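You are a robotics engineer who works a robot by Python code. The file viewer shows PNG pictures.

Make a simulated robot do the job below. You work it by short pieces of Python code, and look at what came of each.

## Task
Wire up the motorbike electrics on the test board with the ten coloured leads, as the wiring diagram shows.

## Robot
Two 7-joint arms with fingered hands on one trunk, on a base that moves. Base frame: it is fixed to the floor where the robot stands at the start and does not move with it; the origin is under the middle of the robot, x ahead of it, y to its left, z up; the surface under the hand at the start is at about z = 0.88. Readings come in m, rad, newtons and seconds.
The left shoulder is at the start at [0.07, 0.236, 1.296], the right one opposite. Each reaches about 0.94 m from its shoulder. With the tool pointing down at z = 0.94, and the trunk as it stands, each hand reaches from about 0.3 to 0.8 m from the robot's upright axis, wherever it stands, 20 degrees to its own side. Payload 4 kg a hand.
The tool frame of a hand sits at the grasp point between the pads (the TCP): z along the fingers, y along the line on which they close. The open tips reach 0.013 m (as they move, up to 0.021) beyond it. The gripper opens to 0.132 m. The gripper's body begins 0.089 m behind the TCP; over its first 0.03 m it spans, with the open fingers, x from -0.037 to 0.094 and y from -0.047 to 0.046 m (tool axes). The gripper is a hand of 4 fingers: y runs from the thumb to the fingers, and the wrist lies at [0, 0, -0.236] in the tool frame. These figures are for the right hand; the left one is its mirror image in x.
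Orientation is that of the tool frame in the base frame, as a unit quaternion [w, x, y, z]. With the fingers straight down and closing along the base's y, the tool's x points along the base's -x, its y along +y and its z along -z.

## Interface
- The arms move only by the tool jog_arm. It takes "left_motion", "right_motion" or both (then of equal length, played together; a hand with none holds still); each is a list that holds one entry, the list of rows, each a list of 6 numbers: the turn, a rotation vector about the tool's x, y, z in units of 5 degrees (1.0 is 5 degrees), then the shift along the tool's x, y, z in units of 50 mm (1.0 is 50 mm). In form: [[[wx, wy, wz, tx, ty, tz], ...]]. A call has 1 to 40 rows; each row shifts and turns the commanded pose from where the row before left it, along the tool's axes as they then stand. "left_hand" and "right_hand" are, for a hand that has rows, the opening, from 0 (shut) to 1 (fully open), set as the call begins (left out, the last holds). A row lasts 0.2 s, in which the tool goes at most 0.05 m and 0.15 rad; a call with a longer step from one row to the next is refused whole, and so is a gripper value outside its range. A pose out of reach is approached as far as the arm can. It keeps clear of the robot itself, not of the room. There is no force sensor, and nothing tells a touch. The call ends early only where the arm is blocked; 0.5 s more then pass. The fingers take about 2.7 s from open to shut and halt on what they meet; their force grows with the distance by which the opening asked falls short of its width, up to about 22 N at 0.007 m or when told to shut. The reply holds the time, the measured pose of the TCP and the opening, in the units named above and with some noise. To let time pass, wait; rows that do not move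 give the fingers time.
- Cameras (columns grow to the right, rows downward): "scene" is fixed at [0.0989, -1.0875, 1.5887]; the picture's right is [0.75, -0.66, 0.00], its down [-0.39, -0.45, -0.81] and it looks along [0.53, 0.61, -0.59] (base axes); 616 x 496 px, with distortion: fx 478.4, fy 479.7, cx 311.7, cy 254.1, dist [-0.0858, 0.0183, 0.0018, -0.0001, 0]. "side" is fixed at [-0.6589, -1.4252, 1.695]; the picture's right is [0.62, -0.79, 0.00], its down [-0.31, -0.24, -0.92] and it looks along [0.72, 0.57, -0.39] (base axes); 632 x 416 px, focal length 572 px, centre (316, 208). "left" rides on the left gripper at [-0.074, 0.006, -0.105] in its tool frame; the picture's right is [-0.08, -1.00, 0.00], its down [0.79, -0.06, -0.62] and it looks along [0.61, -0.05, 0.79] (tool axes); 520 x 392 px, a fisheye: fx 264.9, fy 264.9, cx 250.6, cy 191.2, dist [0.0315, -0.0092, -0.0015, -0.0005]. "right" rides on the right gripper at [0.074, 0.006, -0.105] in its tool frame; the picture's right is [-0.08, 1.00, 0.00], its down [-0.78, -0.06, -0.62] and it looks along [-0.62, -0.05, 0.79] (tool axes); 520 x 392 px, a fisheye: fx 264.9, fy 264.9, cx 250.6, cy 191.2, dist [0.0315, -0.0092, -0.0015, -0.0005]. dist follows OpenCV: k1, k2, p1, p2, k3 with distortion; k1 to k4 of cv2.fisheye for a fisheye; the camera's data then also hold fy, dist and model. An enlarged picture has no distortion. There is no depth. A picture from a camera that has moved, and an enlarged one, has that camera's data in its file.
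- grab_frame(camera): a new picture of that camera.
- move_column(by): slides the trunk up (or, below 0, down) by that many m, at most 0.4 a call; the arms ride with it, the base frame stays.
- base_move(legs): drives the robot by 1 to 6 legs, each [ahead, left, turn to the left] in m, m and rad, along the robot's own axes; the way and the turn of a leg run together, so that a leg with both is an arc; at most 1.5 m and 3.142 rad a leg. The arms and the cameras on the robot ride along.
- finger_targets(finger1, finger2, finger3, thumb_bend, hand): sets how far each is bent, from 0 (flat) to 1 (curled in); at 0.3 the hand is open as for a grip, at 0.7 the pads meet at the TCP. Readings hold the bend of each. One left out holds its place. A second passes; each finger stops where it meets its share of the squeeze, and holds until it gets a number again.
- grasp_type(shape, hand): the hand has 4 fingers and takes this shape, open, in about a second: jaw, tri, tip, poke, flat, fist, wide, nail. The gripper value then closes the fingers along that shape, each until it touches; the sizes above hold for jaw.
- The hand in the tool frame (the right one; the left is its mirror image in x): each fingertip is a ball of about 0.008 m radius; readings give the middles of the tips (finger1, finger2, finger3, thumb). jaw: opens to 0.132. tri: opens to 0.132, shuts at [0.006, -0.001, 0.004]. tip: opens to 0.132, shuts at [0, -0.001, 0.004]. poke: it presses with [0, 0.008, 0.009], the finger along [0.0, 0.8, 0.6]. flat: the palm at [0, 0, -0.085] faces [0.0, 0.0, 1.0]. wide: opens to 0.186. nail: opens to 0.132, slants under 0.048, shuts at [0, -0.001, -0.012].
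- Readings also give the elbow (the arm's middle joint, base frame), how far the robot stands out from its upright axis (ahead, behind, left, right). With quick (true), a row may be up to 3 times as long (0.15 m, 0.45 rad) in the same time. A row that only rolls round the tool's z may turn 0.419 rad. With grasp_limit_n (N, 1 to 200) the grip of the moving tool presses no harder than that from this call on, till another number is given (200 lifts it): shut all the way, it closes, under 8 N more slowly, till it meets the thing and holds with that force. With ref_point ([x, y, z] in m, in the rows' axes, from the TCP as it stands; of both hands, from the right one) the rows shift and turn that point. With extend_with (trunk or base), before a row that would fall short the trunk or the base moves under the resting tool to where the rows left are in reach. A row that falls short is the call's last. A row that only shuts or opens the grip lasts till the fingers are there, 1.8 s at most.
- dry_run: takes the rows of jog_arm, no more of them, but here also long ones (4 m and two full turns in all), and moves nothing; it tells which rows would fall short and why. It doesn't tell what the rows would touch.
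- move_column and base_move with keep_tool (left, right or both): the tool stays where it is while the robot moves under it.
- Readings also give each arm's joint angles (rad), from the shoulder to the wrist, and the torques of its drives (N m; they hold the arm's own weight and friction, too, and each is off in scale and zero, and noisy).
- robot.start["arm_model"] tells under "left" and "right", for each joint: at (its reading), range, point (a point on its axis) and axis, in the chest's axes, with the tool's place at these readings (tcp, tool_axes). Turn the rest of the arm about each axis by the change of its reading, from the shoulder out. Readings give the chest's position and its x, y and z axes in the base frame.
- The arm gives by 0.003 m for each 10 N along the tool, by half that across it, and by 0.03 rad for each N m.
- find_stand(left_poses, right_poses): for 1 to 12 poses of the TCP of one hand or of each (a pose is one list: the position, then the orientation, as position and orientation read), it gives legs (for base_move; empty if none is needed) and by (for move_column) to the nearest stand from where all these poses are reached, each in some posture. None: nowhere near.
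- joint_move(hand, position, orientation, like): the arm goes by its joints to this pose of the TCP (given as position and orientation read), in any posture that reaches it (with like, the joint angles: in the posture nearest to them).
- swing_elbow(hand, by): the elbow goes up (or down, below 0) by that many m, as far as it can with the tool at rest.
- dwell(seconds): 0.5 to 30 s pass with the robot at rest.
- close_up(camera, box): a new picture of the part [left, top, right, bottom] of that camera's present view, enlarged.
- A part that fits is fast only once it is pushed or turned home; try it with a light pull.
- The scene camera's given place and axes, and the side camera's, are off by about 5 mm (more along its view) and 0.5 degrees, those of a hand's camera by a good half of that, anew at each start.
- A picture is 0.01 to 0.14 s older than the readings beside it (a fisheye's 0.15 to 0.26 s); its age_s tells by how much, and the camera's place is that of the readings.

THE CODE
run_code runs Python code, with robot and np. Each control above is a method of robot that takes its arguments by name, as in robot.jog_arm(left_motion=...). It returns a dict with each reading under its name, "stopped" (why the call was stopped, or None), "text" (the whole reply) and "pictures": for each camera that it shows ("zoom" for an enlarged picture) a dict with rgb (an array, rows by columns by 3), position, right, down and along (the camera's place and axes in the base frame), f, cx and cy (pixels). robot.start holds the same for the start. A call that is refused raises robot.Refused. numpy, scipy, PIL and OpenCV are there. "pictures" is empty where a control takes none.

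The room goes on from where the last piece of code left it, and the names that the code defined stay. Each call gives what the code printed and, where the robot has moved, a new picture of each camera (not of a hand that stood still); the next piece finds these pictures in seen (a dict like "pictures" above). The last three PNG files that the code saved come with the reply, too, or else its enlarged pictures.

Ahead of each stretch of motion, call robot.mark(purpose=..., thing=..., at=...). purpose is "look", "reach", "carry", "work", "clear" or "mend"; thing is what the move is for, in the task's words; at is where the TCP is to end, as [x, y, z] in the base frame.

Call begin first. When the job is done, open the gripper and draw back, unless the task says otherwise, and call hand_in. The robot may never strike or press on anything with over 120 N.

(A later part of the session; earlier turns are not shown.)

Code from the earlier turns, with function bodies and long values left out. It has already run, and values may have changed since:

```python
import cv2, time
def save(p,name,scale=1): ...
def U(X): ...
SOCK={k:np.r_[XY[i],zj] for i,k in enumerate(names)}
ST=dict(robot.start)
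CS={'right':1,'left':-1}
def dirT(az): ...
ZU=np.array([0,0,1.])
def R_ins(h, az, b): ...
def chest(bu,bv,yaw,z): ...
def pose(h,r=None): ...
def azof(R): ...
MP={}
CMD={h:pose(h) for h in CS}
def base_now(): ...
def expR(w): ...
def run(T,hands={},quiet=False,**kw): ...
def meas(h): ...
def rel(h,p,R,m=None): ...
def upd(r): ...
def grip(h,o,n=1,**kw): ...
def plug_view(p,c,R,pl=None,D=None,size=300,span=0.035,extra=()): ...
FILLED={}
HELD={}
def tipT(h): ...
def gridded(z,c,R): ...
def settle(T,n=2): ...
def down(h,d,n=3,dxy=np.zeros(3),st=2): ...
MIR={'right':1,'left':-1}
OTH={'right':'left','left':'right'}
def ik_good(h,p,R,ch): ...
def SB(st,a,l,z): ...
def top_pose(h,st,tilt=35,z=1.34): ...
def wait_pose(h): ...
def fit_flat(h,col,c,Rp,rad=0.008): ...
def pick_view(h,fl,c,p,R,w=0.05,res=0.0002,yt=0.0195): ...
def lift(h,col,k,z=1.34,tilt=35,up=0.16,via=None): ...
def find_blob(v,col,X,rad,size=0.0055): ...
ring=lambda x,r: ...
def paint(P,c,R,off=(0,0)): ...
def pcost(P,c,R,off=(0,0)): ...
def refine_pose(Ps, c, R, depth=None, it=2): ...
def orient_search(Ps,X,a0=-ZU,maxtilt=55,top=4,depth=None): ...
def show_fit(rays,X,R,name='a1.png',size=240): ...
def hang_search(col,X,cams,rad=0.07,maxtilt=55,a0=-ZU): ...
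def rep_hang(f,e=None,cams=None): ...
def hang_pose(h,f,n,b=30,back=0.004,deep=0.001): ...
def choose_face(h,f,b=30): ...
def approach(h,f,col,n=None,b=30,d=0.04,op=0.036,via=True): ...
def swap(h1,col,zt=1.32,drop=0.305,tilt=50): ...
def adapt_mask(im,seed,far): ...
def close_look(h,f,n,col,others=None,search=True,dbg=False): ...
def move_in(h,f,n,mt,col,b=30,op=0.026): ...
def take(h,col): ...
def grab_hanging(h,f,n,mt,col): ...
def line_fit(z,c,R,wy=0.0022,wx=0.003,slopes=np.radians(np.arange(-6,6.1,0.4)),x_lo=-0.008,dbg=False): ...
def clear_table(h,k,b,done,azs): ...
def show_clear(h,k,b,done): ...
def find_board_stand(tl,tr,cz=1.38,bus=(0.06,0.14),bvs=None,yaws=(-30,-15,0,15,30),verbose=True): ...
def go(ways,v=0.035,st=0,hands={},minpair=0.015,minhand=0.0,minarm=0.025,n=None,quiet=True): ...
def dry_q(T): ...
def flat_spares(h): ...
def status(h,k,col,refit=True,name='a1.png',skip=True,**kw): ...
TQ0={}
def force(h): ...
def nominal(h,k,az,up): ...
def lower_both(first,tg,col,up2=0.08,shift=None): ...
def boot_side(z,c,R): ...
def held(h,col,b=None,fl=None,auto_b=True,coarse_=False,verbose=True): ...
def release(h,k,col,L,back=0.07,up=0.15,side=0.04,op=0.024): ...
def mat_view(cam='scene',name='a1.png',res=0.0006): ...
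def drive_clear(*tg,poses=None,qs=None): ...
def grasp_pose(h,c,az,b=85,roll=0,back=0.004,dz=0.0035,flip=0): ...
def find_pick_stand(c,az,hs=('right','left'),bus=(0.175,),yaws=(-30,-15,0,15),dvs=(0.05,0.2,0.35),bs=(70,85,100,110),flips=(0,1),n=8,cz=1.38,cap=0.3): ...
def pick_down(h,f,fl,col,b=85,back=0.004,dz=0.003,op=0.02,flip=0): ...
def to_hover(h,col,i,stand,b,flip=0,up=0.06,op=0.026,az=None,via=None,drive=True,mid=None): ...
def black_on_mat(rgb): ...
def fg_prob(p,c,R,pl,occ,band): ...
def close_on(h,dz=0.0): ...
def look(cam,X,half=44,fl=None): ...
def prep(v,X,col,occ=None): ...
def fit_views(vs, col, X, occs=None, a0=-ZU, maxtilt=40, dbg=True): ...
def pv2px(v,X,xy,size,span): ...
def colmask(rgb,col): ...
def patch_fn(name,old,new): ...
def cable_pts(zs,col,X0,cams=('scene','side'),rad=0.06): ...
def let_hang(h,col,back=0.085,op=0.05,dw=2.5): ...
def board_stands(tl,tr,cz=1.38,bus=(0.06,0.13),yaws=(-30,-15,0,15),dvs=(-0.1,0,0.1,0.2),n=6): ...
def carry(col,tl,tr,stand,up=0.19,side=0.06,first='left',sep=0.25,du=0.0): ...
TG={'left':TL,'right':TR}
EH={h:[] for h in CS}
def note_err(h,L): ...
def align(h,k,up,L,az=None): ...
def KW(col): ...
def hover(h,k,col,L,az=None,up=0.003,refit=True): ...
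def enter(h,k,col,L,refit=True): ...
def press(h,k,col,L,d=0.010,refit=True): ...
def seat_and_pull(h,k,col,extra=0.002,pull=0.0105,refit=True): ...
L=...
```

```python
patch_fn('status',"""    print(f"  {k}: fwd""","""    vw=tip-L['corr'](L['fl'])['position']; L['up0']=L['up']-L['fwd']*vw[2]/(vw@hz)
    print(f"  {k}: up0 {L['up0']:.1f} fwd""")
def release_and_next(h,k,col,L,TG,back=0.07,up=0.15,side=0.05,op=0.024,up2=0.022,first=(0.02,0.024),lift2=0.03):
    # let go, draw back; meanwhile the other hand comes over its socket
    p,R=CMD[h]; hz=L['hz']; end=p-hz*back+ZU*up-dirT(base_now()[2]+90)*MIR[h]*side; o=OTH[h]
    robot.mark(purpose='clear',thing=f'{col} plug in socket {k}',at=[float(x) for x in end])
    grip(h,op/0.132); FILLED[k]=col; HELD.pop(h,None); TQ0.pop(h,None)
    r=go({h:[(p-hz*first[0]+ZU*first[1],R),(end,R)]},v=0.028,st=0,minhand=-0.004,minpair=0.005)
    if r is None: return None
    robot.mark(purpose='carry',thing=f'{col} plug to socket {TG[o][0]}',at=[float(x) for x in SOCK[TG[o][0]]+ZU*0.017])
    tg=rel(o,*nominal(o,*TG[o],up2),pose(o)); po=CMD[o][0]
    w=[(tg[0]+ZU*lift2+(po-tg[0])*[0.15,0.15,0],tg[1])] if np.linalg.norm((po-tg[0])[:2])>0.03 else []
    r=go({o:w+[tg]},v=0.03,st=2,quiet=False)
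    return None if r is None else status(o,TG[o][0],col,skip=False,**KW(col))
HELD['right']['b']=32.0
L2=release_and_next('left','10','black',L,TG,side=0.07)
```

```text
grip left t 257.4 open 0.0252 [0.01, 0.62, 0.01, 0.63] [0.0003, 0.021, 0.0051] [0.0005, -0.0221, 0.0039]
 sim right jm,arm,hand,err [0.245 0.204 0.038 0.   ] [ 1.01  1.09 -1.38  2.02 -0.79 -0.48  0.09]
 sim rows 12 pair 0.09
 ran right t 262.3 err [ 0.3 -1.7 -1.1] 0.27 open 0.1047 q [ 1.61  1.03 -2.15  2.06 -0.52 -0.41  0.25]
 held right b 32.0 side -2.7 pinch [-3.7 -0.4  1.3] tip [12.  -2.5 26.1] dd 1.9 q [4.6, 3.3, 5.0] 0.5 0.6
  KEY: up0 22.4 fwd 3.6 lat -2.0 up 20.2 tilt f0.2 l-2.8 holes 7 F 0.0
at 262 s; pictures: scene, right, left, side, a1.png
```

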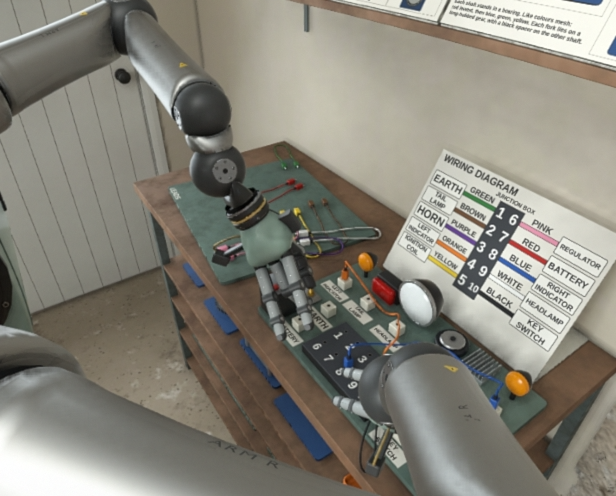

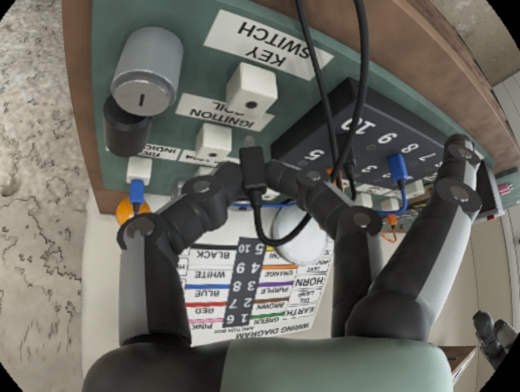

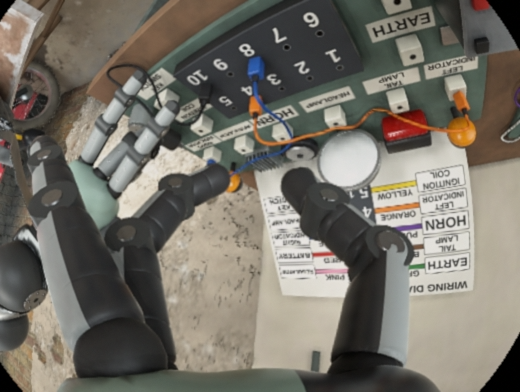

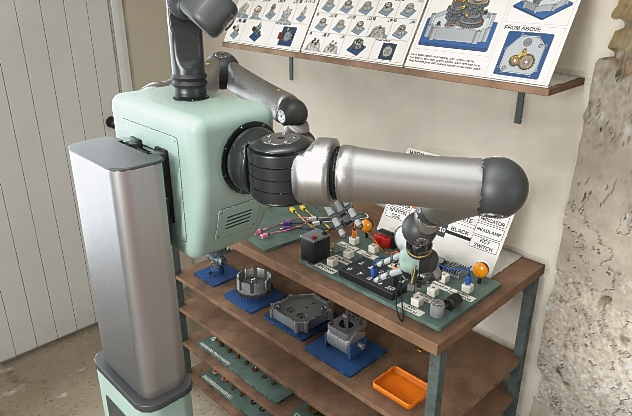

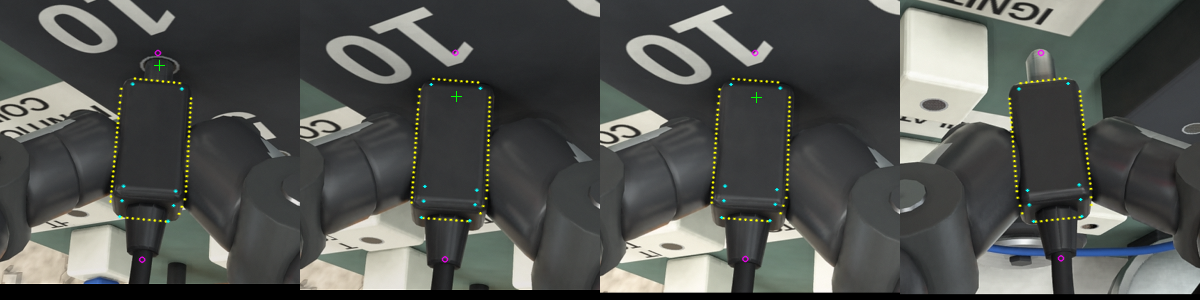

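```python
L=hover('right','KEY','black',L2)
```

```text
held right b 32.0 side -3.0 pinch [-3.5 -0.3  1.2] tip [12.  -2.6 25.9] dd -0.1 q [4.3, 4.0, 3.7] 0.6 0.8
  KEY: up0 3.0 fwd -0.8 lat 1.0 up 3.5 tilt f-0.1 l-0.2 holes 5 F 0.0
  errs [[0.9, -1.0, -1.5], [-0.2, -0.5, -1.2]]
at 263 s; pictures: scene, right, side, a1.png
```

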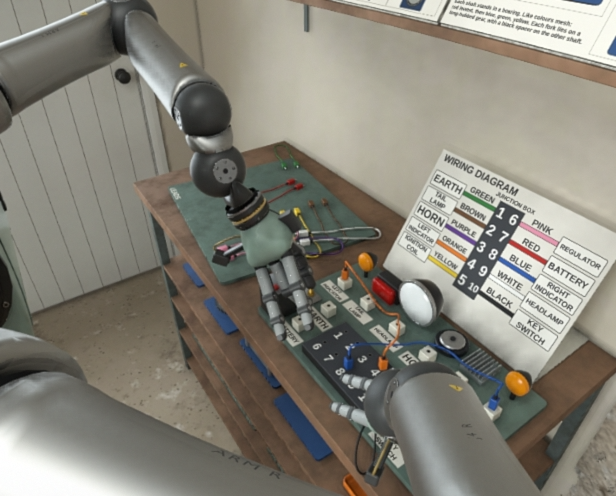

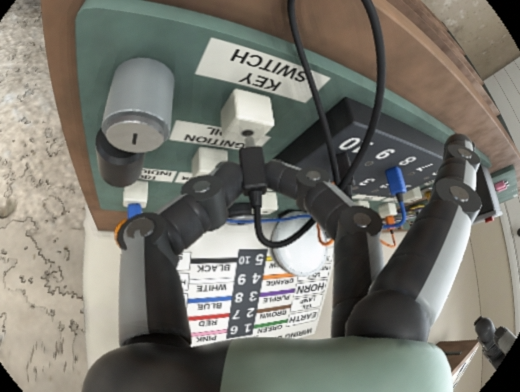

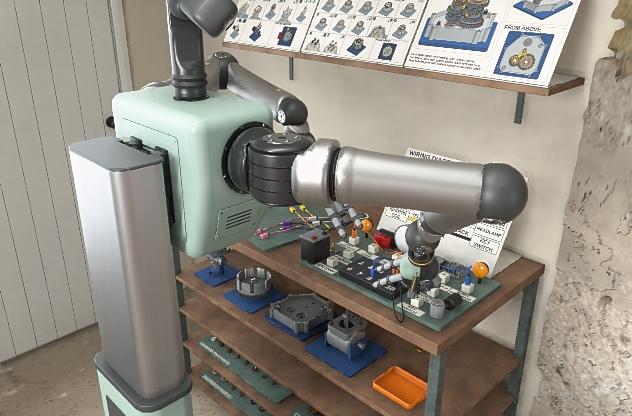

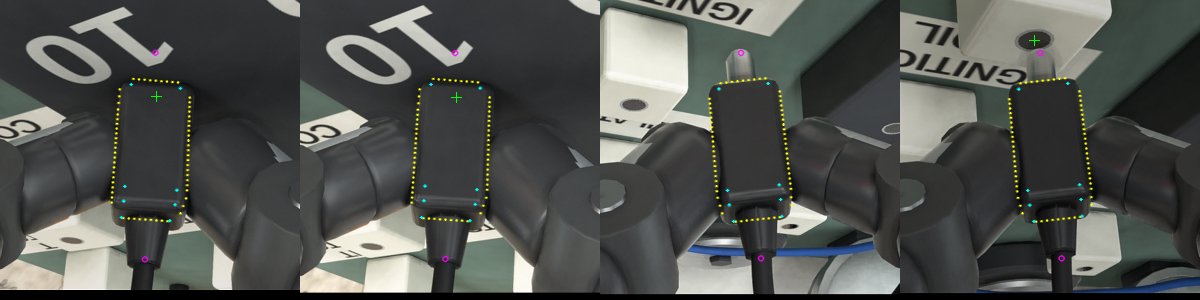

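```python
def plug_in(h,k,col,L,refit=True):
    L=enter(h,k,col,L,refit=refit)
    if not(L['up0']<-1.7 and abs(L['lat'])<1.3): print('  NOT ENTERED?'); return L,False
    L=press(h,k,col,L,refit=refit)
    if not(L['up0']<-8.2): print('  NOT HOME?'); return L,False
    L=seat_and_pull(h,k,col,refit=refit); return L,L['up0']<-8.2
L,ok=plug_in('right','KEY','black',L); print(ok)
```

```text
held right b 32.0 side -3.5 pinch [-3.3 -0.3  1.6] tip [11.5 -2.8 25.9] dd 0.3 q [3.3, 3.0, 5.0] 0.7 0.8
  KEY: up0 -2.3 fwd 1.5 lat 0.3 up -3.2 tilt f-0.1 l-0.8 holes 4 F 3.5
 held right b 32.0 side -3.3 pinch [-2.8 -0.3  1. ] tip [11.7 -2.6 25.2] dd -0.7 q [3.2, 3.1, 4.3] 0.7 0.6
  KEY: up0 -8.2 fwd 1.9 lat 0.2 up -9.3 tilt f0.1 l-0.6 holes 3 F 9.3
  NOT HOME?
False
at 266 s; pictures: scene, right, side, a1.png
```

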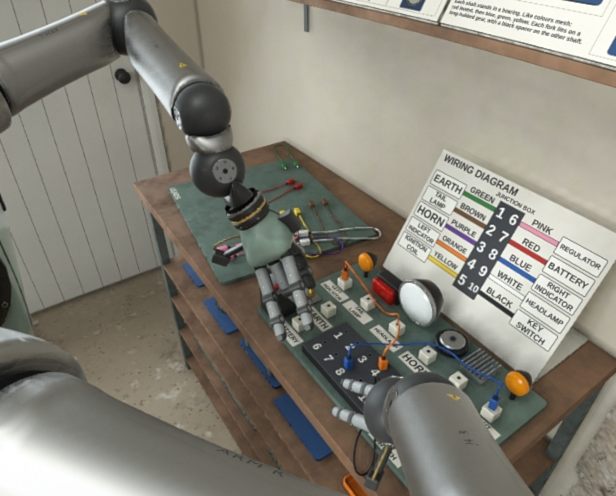

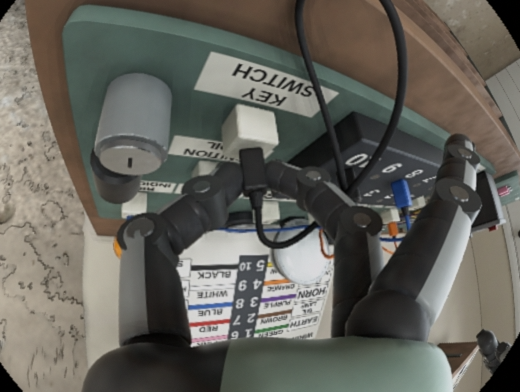

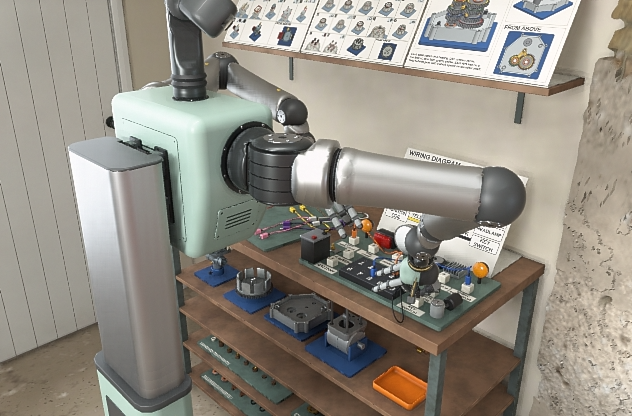

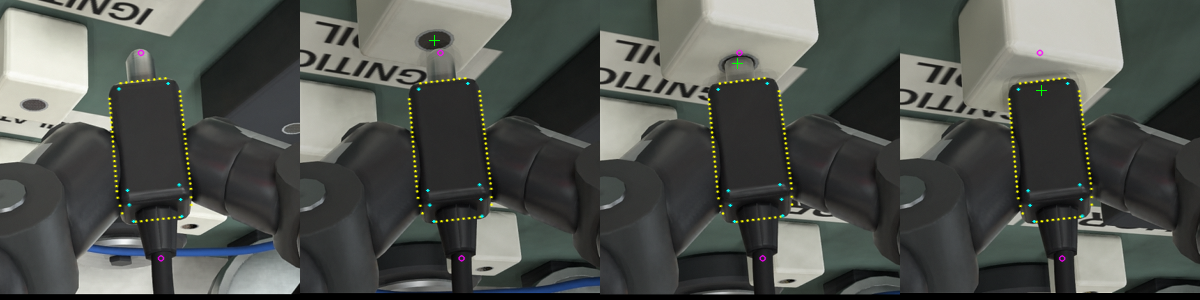

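```python
down('right',0.003,n=1); L=status('right','KEY','black',auto_b=False)
```

```text
held right b 32.0 side -2.8 pinch [-2.4 -0.3  1. ] tip [11.5 -2.5 24.9] dd -0.2 q [2.8, 2.7, 2.9] 0.7 0.7
  KEY: up0 -8.8 fwd 2.3 lat 0.0 up -10.2 tilt f0.3 l-0.2 holes 3 F 10.5
at 267 s; pictures: scene, side, a1.png
```

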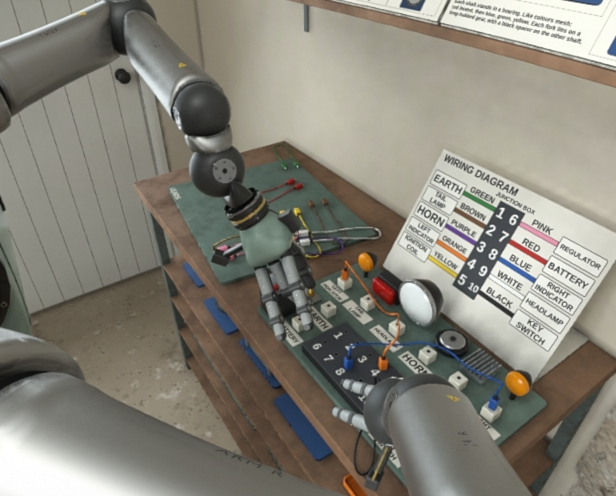

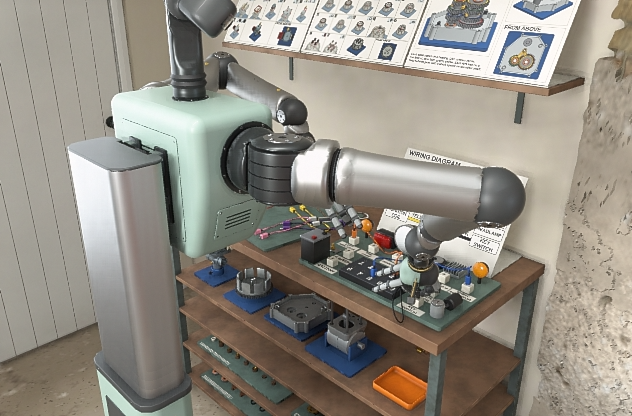

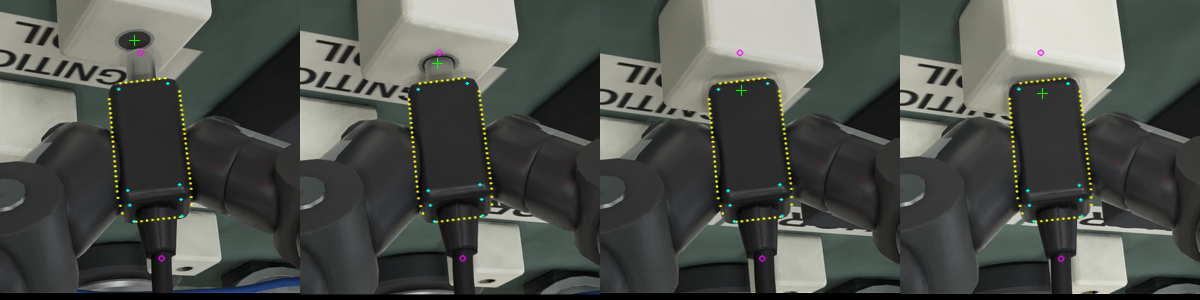

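```python
L=seat_and_pull('right','KEY','black',extra=0.0015,pull=0.0125)
```

```text
pressed 13.3
 held right b 32.0 side -2.7 pinch [-3.9 -0.6  1.7] tip [11.7 -2.7 26.4] dd 1.2 q [3.1, 3.6, 3.9] 0.7 0.8
  KEY: up0 -9.0 fwd 1.5 lat 0.2 up -9.9 tilt f-0.3 l0.1 holes 3 F -2.4
at 268 s; pictures: scene, side, a1.png
```

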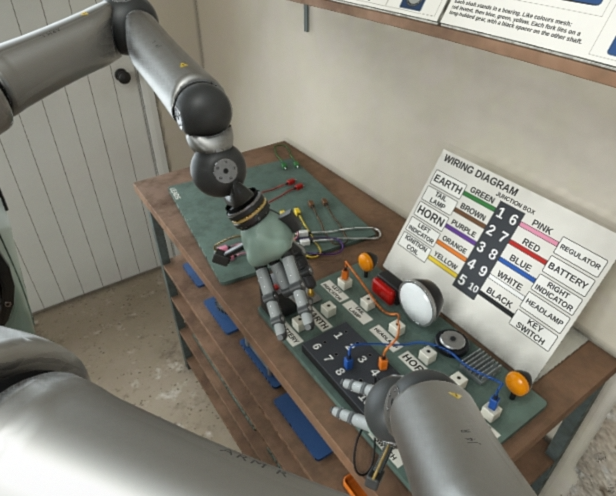

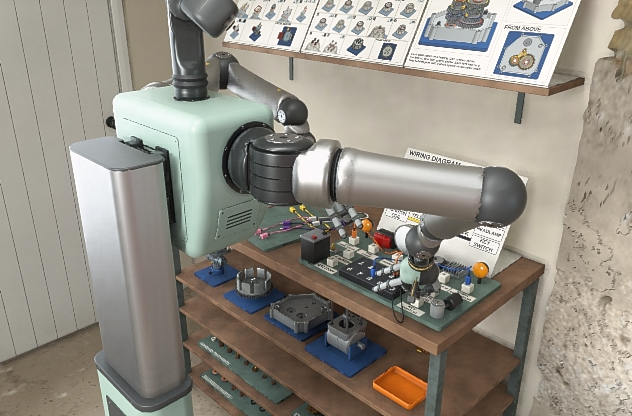

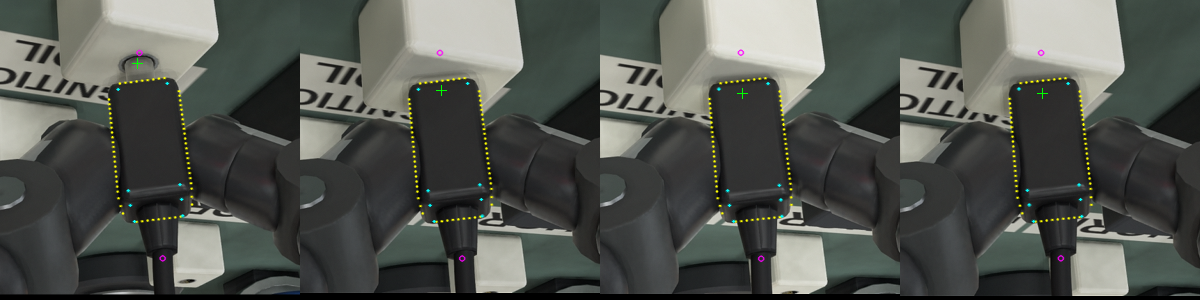

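```python
r=release('right','KEY','black',L,back=0.07,up=0.16,side=0.0)
b=look('scene',SOCK['9']+ZU*0.03,110)['rgb']; c=look('side',SOCK['9']+ZU*0.03,90)['rgb']
save(np.hstack([cv2.resize(x,(int(x.shape[1]*480/x.shape[0]),480)) for x in (b,c)]),'a1.png')
im=mat_view('scene','a2.png',0.0008)
res=find_pick_stand(MP['red'][1][0],-3,bs=(65,75,105,115))
```

```text
grip right t 269.7 open 0.0241 [0.01, 0.63, 0.0, 0.62] [0.0, 0.02, 0.0055] [-0.0002, -0.0224, 0.0026]
(0.21, 0.44, 'left', 0, 65, (0.175, -0.149, -15), array([ 1.4,  0.8, -2. ,  1.4, -0.8, -0.3, -2.3]))
(0.21, 0.35, 'left', 1, 115, (0.175, -0.149, -15), array([ 1.2,  0.8, -1.6,  1.4, -0.9, -0.5,  0.6]))
(0.2, 0.41, 'left', 0, 65, (0.175, 0.001, -15), array([ 1.4,  0.4, -2. ,  1.2, -0.9, -0.3, -2.1]))
(0.2, 0.28, 'left', 0, 75, (0.175, -0.044, 0), array([ 0.8, -0.1, -0.4,  0.8, -0.5, -1.3,  2.3]))
(0.2, 0.3, 'left', 1, 115, (0.175, 0.001, -15), array([ 1.3,  0.4, -1.6,  1.2, -1. , -0.5,  0.8]))
(0.194, 0.37, 'left', 0, 65, (0.175, -0.044, 0), array([ 1.4,  0.1, -2. ,  0.9, -0.8, -0.2, -2.3]))
(0.194, 0.34, 'left', 1, 115, (0.175, -0.044, 0), array([ 1.3,  0.1, -1.6,  0.9, -0.9, -0.4,  0.6]))
(0.186, 0.49, 'left', 0, 65, (0.175, -0.194, 0), array([ 1.5,  0.4, -2.1,  1.1, -0.7, -0.2, -2.4]))
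at 272 s; pictures: scene, right, side, a1.png, a2.png
```

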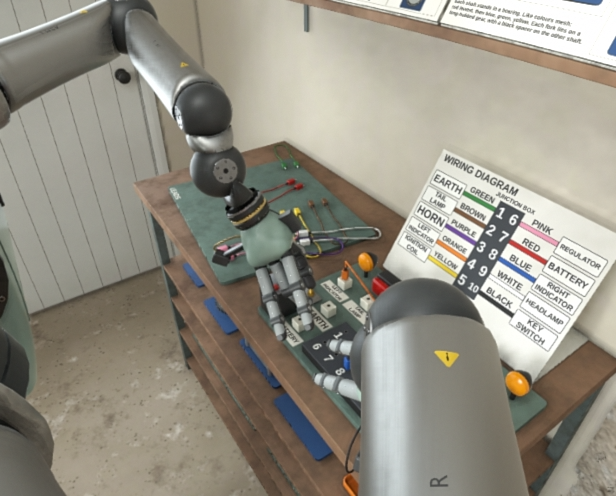

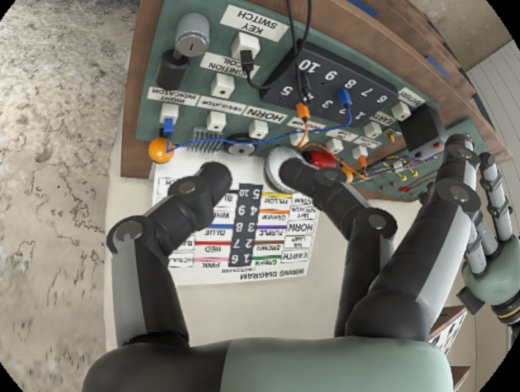

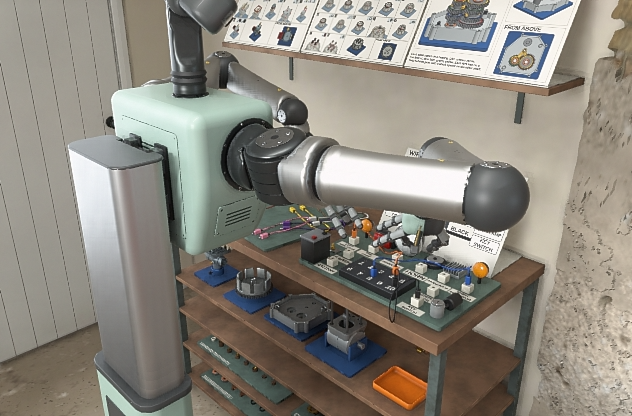

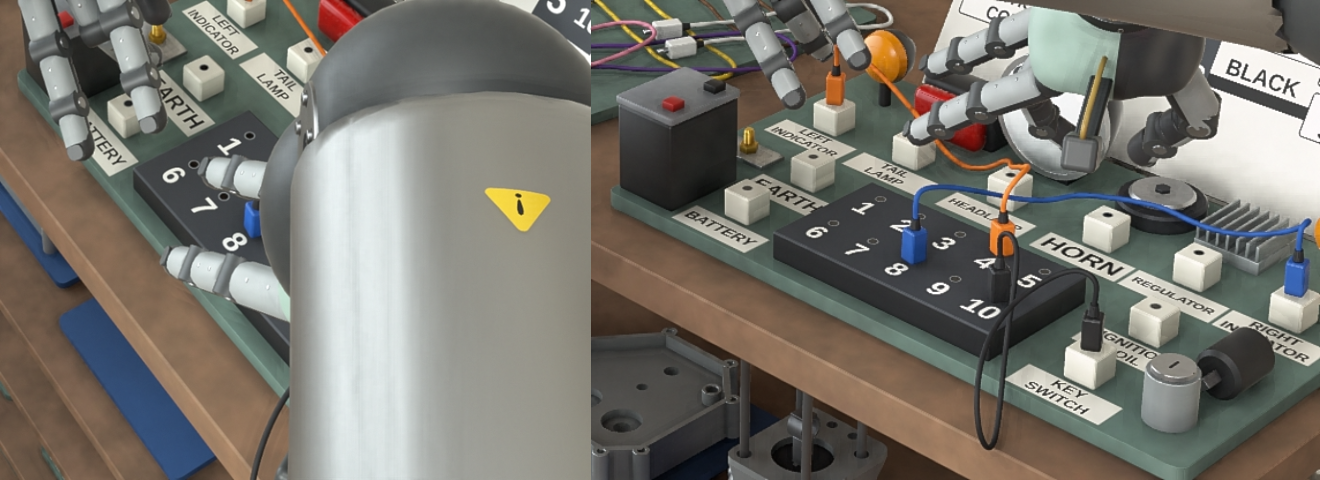

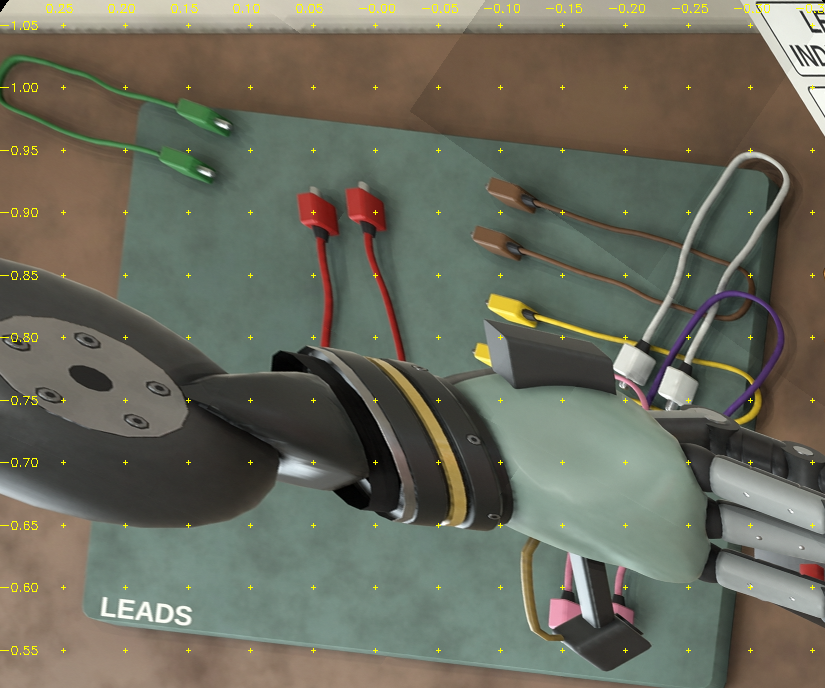

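```python
def wait_pose(h):
    st=base_now(); X=top_pose(OTH[h],st)[0]+dirT(st[2]-50*MIR[h])*0.045; az=st[2]+45*MIR[h]; p=X-dirT(az)*0.15; p[2]=1.08
    return p,R_ins(h,az,33)
stand=(0.17,-0.08,-8); ch=chest(0.175,-0.08,-8,1.38)
print(ik_good('left',*grasp_pose('left',MP['red'][1][0],-3,b=66),ch))
r=to_hover('left','red',1,stand,66,mid=(0.06,-0.33,-4))
if r is not None:
    f,z,fl=fit_flat('left','red',*MP['red'][1]); pg,Rg=grasp_pose('left',f['c'],azof(f['R']),b=66)
    save(np.hstack([plug_view(z,f['c'],f['R'],size=500,span=0.035),cv2.resize(pick_view('left',fl,f['c'],pg,Rg),(500,500))]),'a1.png')
```

```text
(np.float64(0.5296270503597827), array([ 1.4495,  0.3933, -2.0193,  1.1827, -0.8149, -0.2556, -2.2433]))
 drive clearance 0.096 max base u 0.17
base [ 0.17  -0.085 -8.665] None t 275.8
 sim left jm,arm,hand,err [0.338 0.064 0.069 0.   ] [ 1.48  0.5  -1.84  1.29 -0.98 -0.32 -2.28]
 sim right jm,arm,hand,err [0.054 0.269 0.105 0.   ] [ 1.55  0.81 -1.69  2.45 -1.07 -0.53  0.72]
 sim rows 30 pair 0.046
 ran left t 282.4 err [-1.  -1.9 -0.1] 0.32 open 0.0261 q [ 1.67  0.43 -2.19  1.36 -0.81 -0.16 -2.09]
 ran right t 282.4 err [-0.1 -2.6 -0.6] 0.32 open 0.0357 q [ 1.75  0.78 -1.93  2.47 -0.92 -0.52  0.75]
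 flat [0.897  0.0035 0.8967] az 5.5 pitch -0.3 [0.08] [0.76]
at 282 s; pictures: scene, right, left, side, a1.png
```

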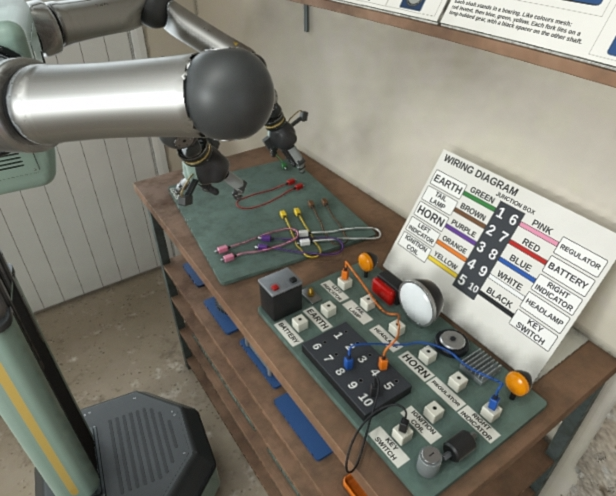

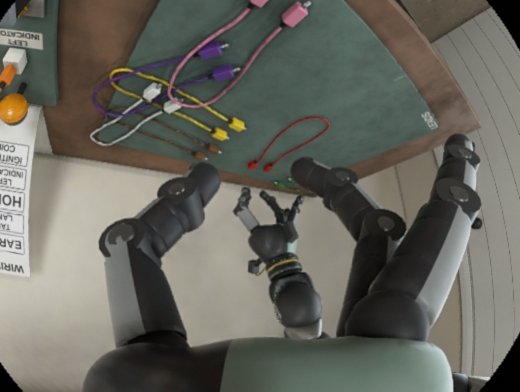

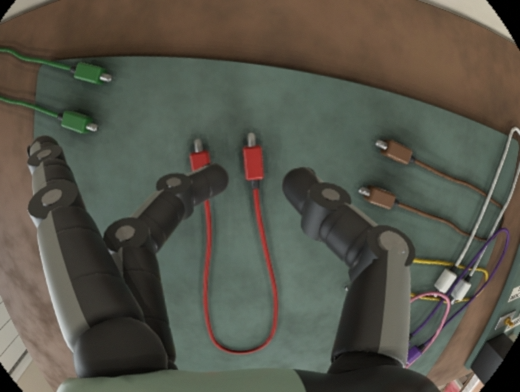

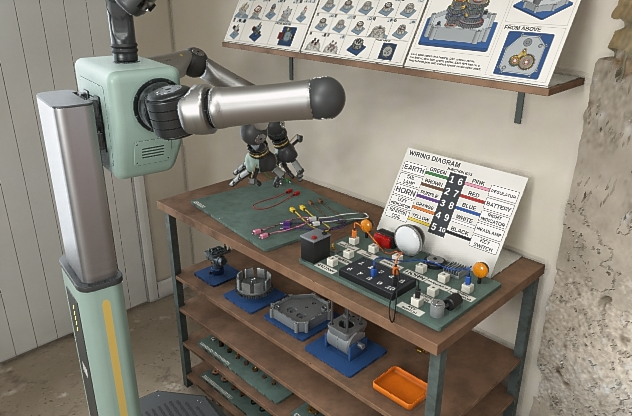

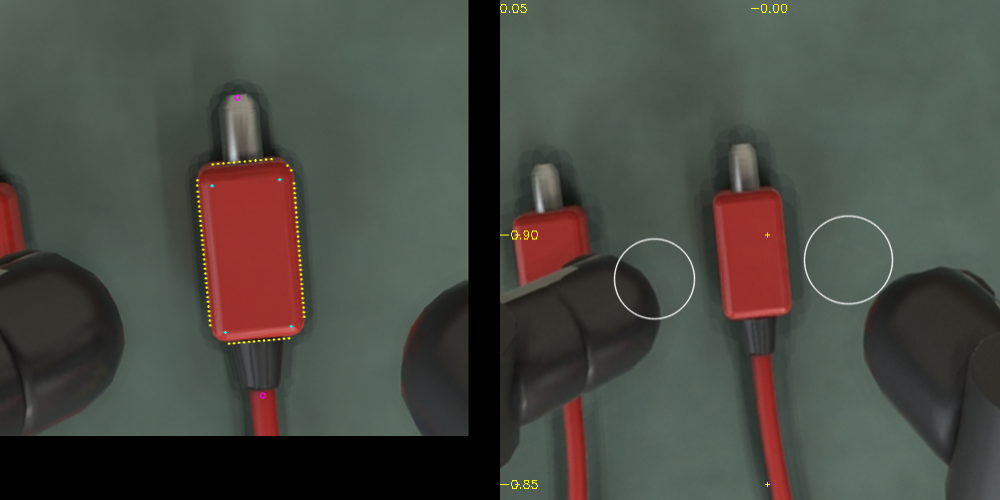

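```python
pin=pick_down('left',f,fl,'red',b=66,dz=0.002,back=0.003)
```

```text
ran left t 284.3 err [-0.3 -2.4  3. ] 0.33 open 0.0207 q [ 1.53  0.34 -2.18  1.22 -0.8  -0.23 -1.96]
 pinch in plug axes [-2.7 -1.2  5.3] [0.18] [0.75] tq [22.45, -0.19, 7.08, -0.51, 0.43, -0.34, -0.24]
at 284 s; pictures: scene, left, side, a1.png
```

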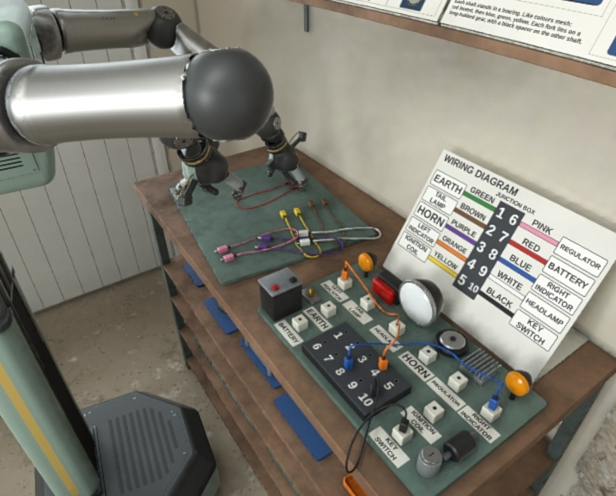

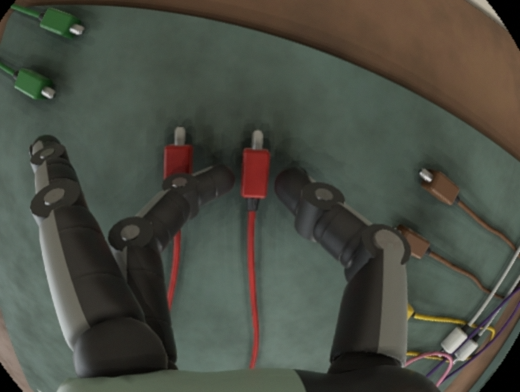

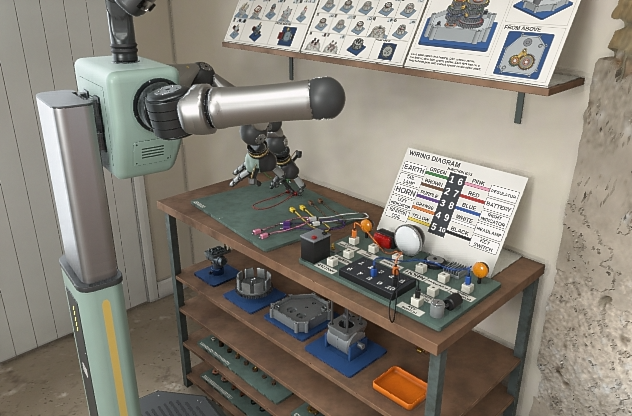

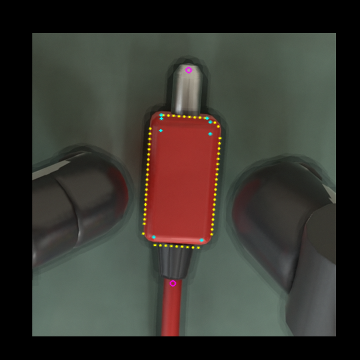

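```python
p,R=meas('left'); print(U(p),U(CMD['left'][0]),ST['left_fingertips'],ST['left_bend'])
ims=[look(c,p-ZU*0.003,22)['rgb'] for c in ('scene','side')]+[look('right',p,30)['rgb']]
save(np.hstack([cv2.resize(x,(int(x.shape[1]*480/x.shape[0]),480)) for x in ims]),'a1.png')
```

```text
[0.8933 0.0037 0.9055] [0.8947 0.0055 0.9024] [[-0.0229, 0.101, -0.0099], [0.0005, 0.0175, 0.0051], [0.0228, 0.1037, -0.013], [0.0004, -0.0188, 0.0021]] [0.02, 0.64, 0.01, 0.64]
at 284 s; pictures: a1.png
```

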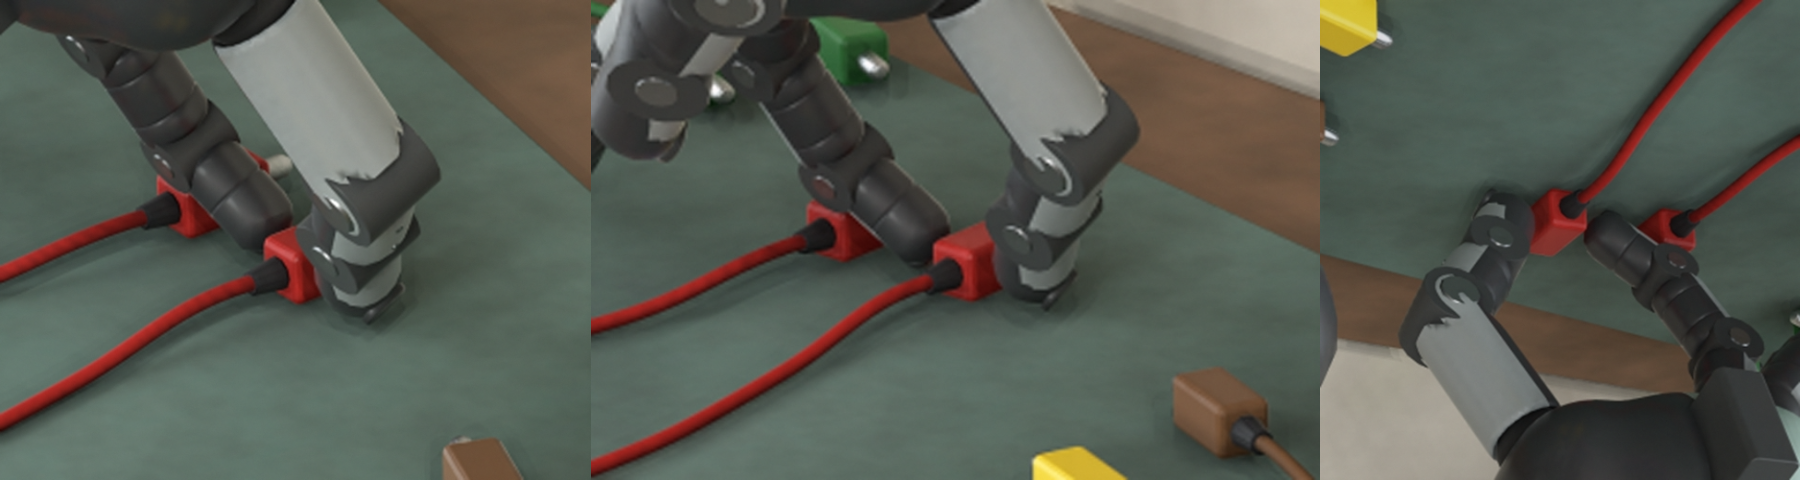

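```python
o=close_on('left',0.0); upd(robot.dwell(seconds=0.5)); p,R=meas('left'); print(U(p),ST['left_opening'],ST['left_fingertips'])
ims=[look(c,p-ZU*0.003,22)['rgb'] for c in ('scene','side')]+[look('left',p,60)['rgb']]
save(np.hstack([cv2.resize(x,(int(x.shape[1]*400/x.shape[0]),400)) for x in ims]),'a1.png')
```

```text
grip left t 285.4 open 0.0106 [0.06, 0.69, 0.05, 0.66] [0.0002, 0.0097, 0.0053] [-0.0002, -0.0137, 0.0028]
[0.894  0.0033 0.9045] 0.0107 [[-0.0238, 0.0878, -0.0011], [-0.0001, 0.0101, 0.0036], [0.0235, 0.0888, -0.0019], [-0.0001, -0.0139, 0.0017]]
at 286 s; pictures: scene, left, side, a1.png
```

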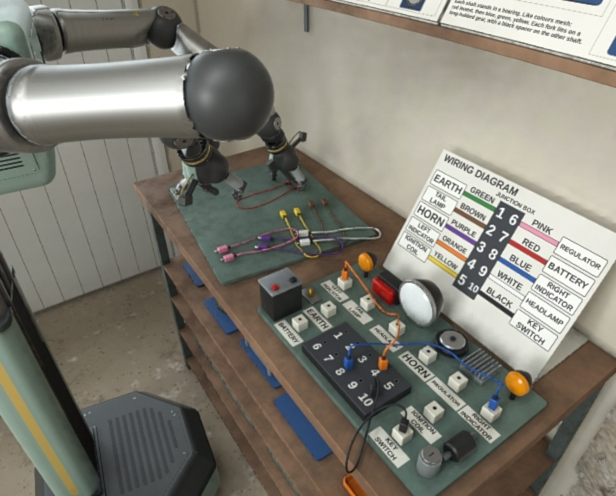

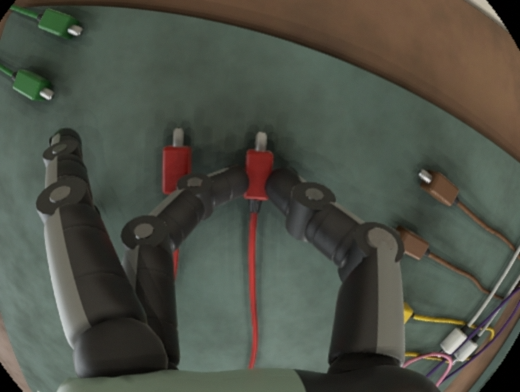

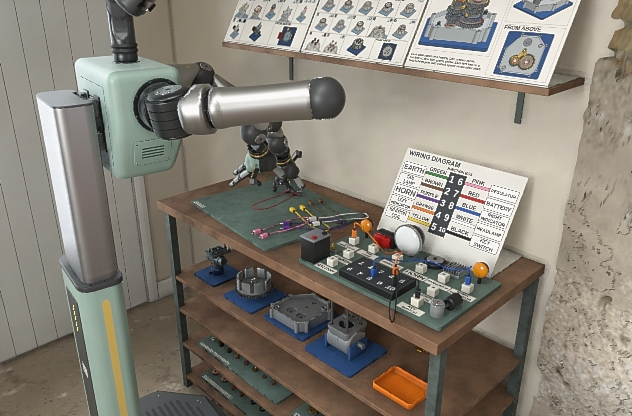

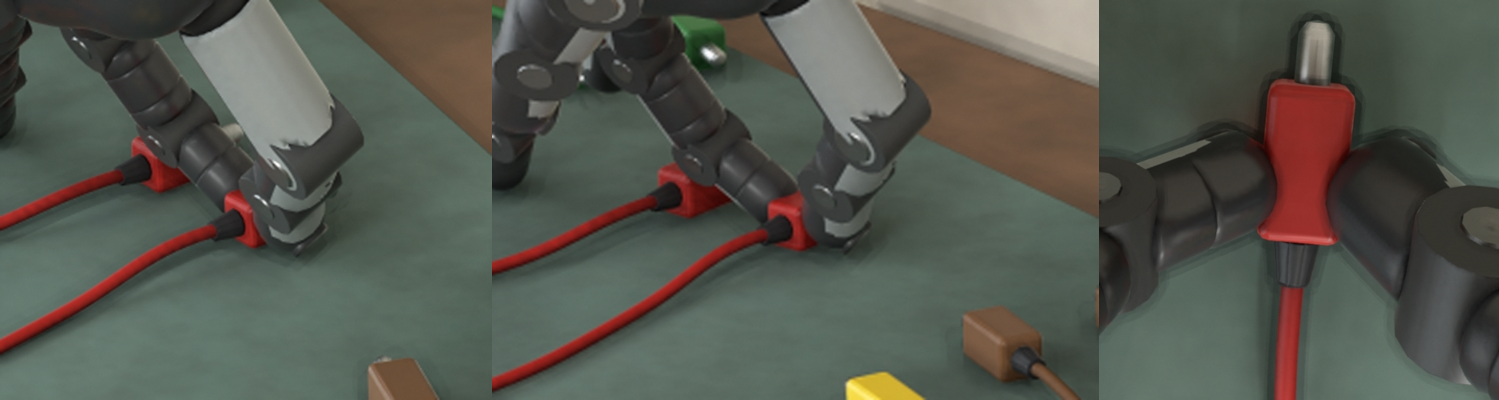

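```python
robot.mark(purpose='carry',thing='red lead',at=[float(x) for x in top_pose('left',base_now(),12,1.345)[0]])
r=down('left',-0.027,n=3,st=1); p,R=meas('left'); print(U(p),ST['left_opening'],ST['left_fingertips'])
ims=[look(c,p-ZU*0.003,22)['rgb'] for c in ('scene','side')]+[look('left',p,60)['rgb']]
save(np.hstack([cv2.resize(x,(int(x.shape[1]*400/x.shape[0]),400)) for x in ims]),'a1.png')
```

```text
[0.8941 0.0049 0.9293] 0.0097 [[-0.0233, 0.0789, 0.004], [-0.0007, 0.0115, 0.0044], [0.0228, 0.0779, 0.004], [0.0, -0.0144, 0.0032]]
at 287 s; pictures: scene, left, side, a1.png
```

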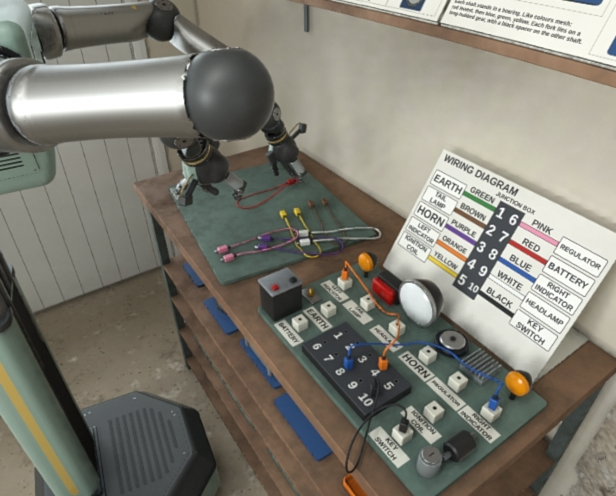

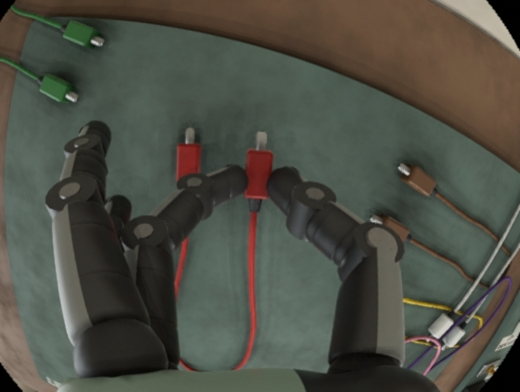

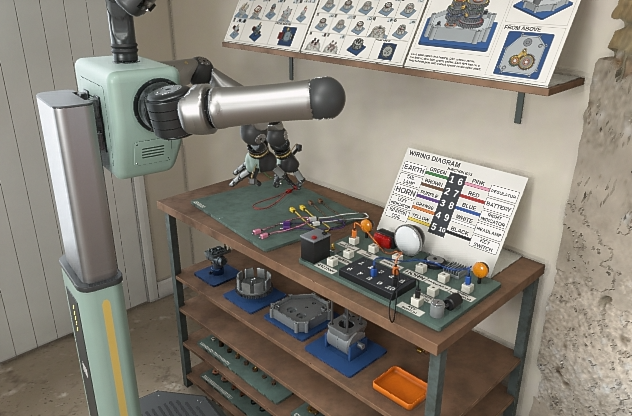

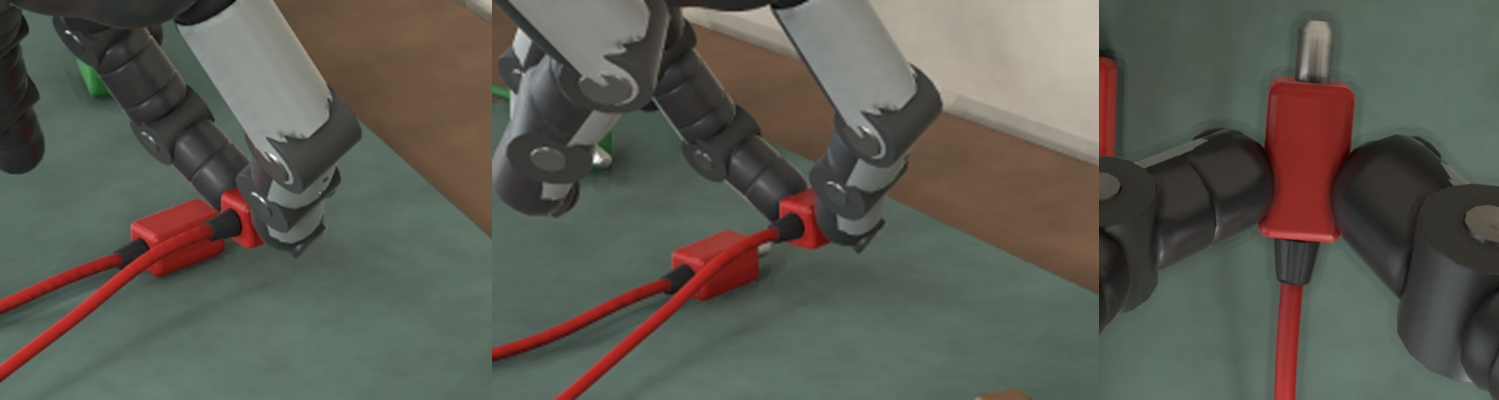

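```python
lift('left','red','7',z=1.345,tilt=12,up=0.12)
pm,Rm=meas('left'); print(U(pm)); X=pm-ZU*0.375+dirT(base_now()[2]-50)*0.04
f=hang_search('red',X,['scene','side','left','right'],rad=0.06)
```

```text
sim left jm,arm,hand,err [0.193 0.057 0.04  0.   ] [ 2.47  0.48 -1.93  1.82 -1.23  0.69  0.53]
 sim rows 25 pair 0.129
 dry: every row is in reach
 ran left t 292.3 err [-0.7 -1.  -0.3] 0.38 open 0.0102 q [ 2.47  0.48 -1.93  1.83 -1.23  0.69  0.53]
left 294.9 0.0102 tip [0.26, 0.68, 0.27, 0.66] [[-0.0229, 0.0778, 0.0041], [-0.0007, 0.0115, 0.0044], [0.0221, 0.0777, 0.0041], [0.0001, -0.0145, 0.0035]]
[ 0.6741 -0.0811  1.3439]
 cands [(105, 5, 18), (107, 4, 19), (116, 4, 18), (117, 4, 19)]
 hang [ 0.7118 -0.1294  0.969 ] ['scene', 'side', 'left', 'right'] [0.24, 0.55, 1.07, 0.97] tilt 4.6 toward 44 n az 18.4
at 296 s; pictures: scene, left, side, a1.png
```

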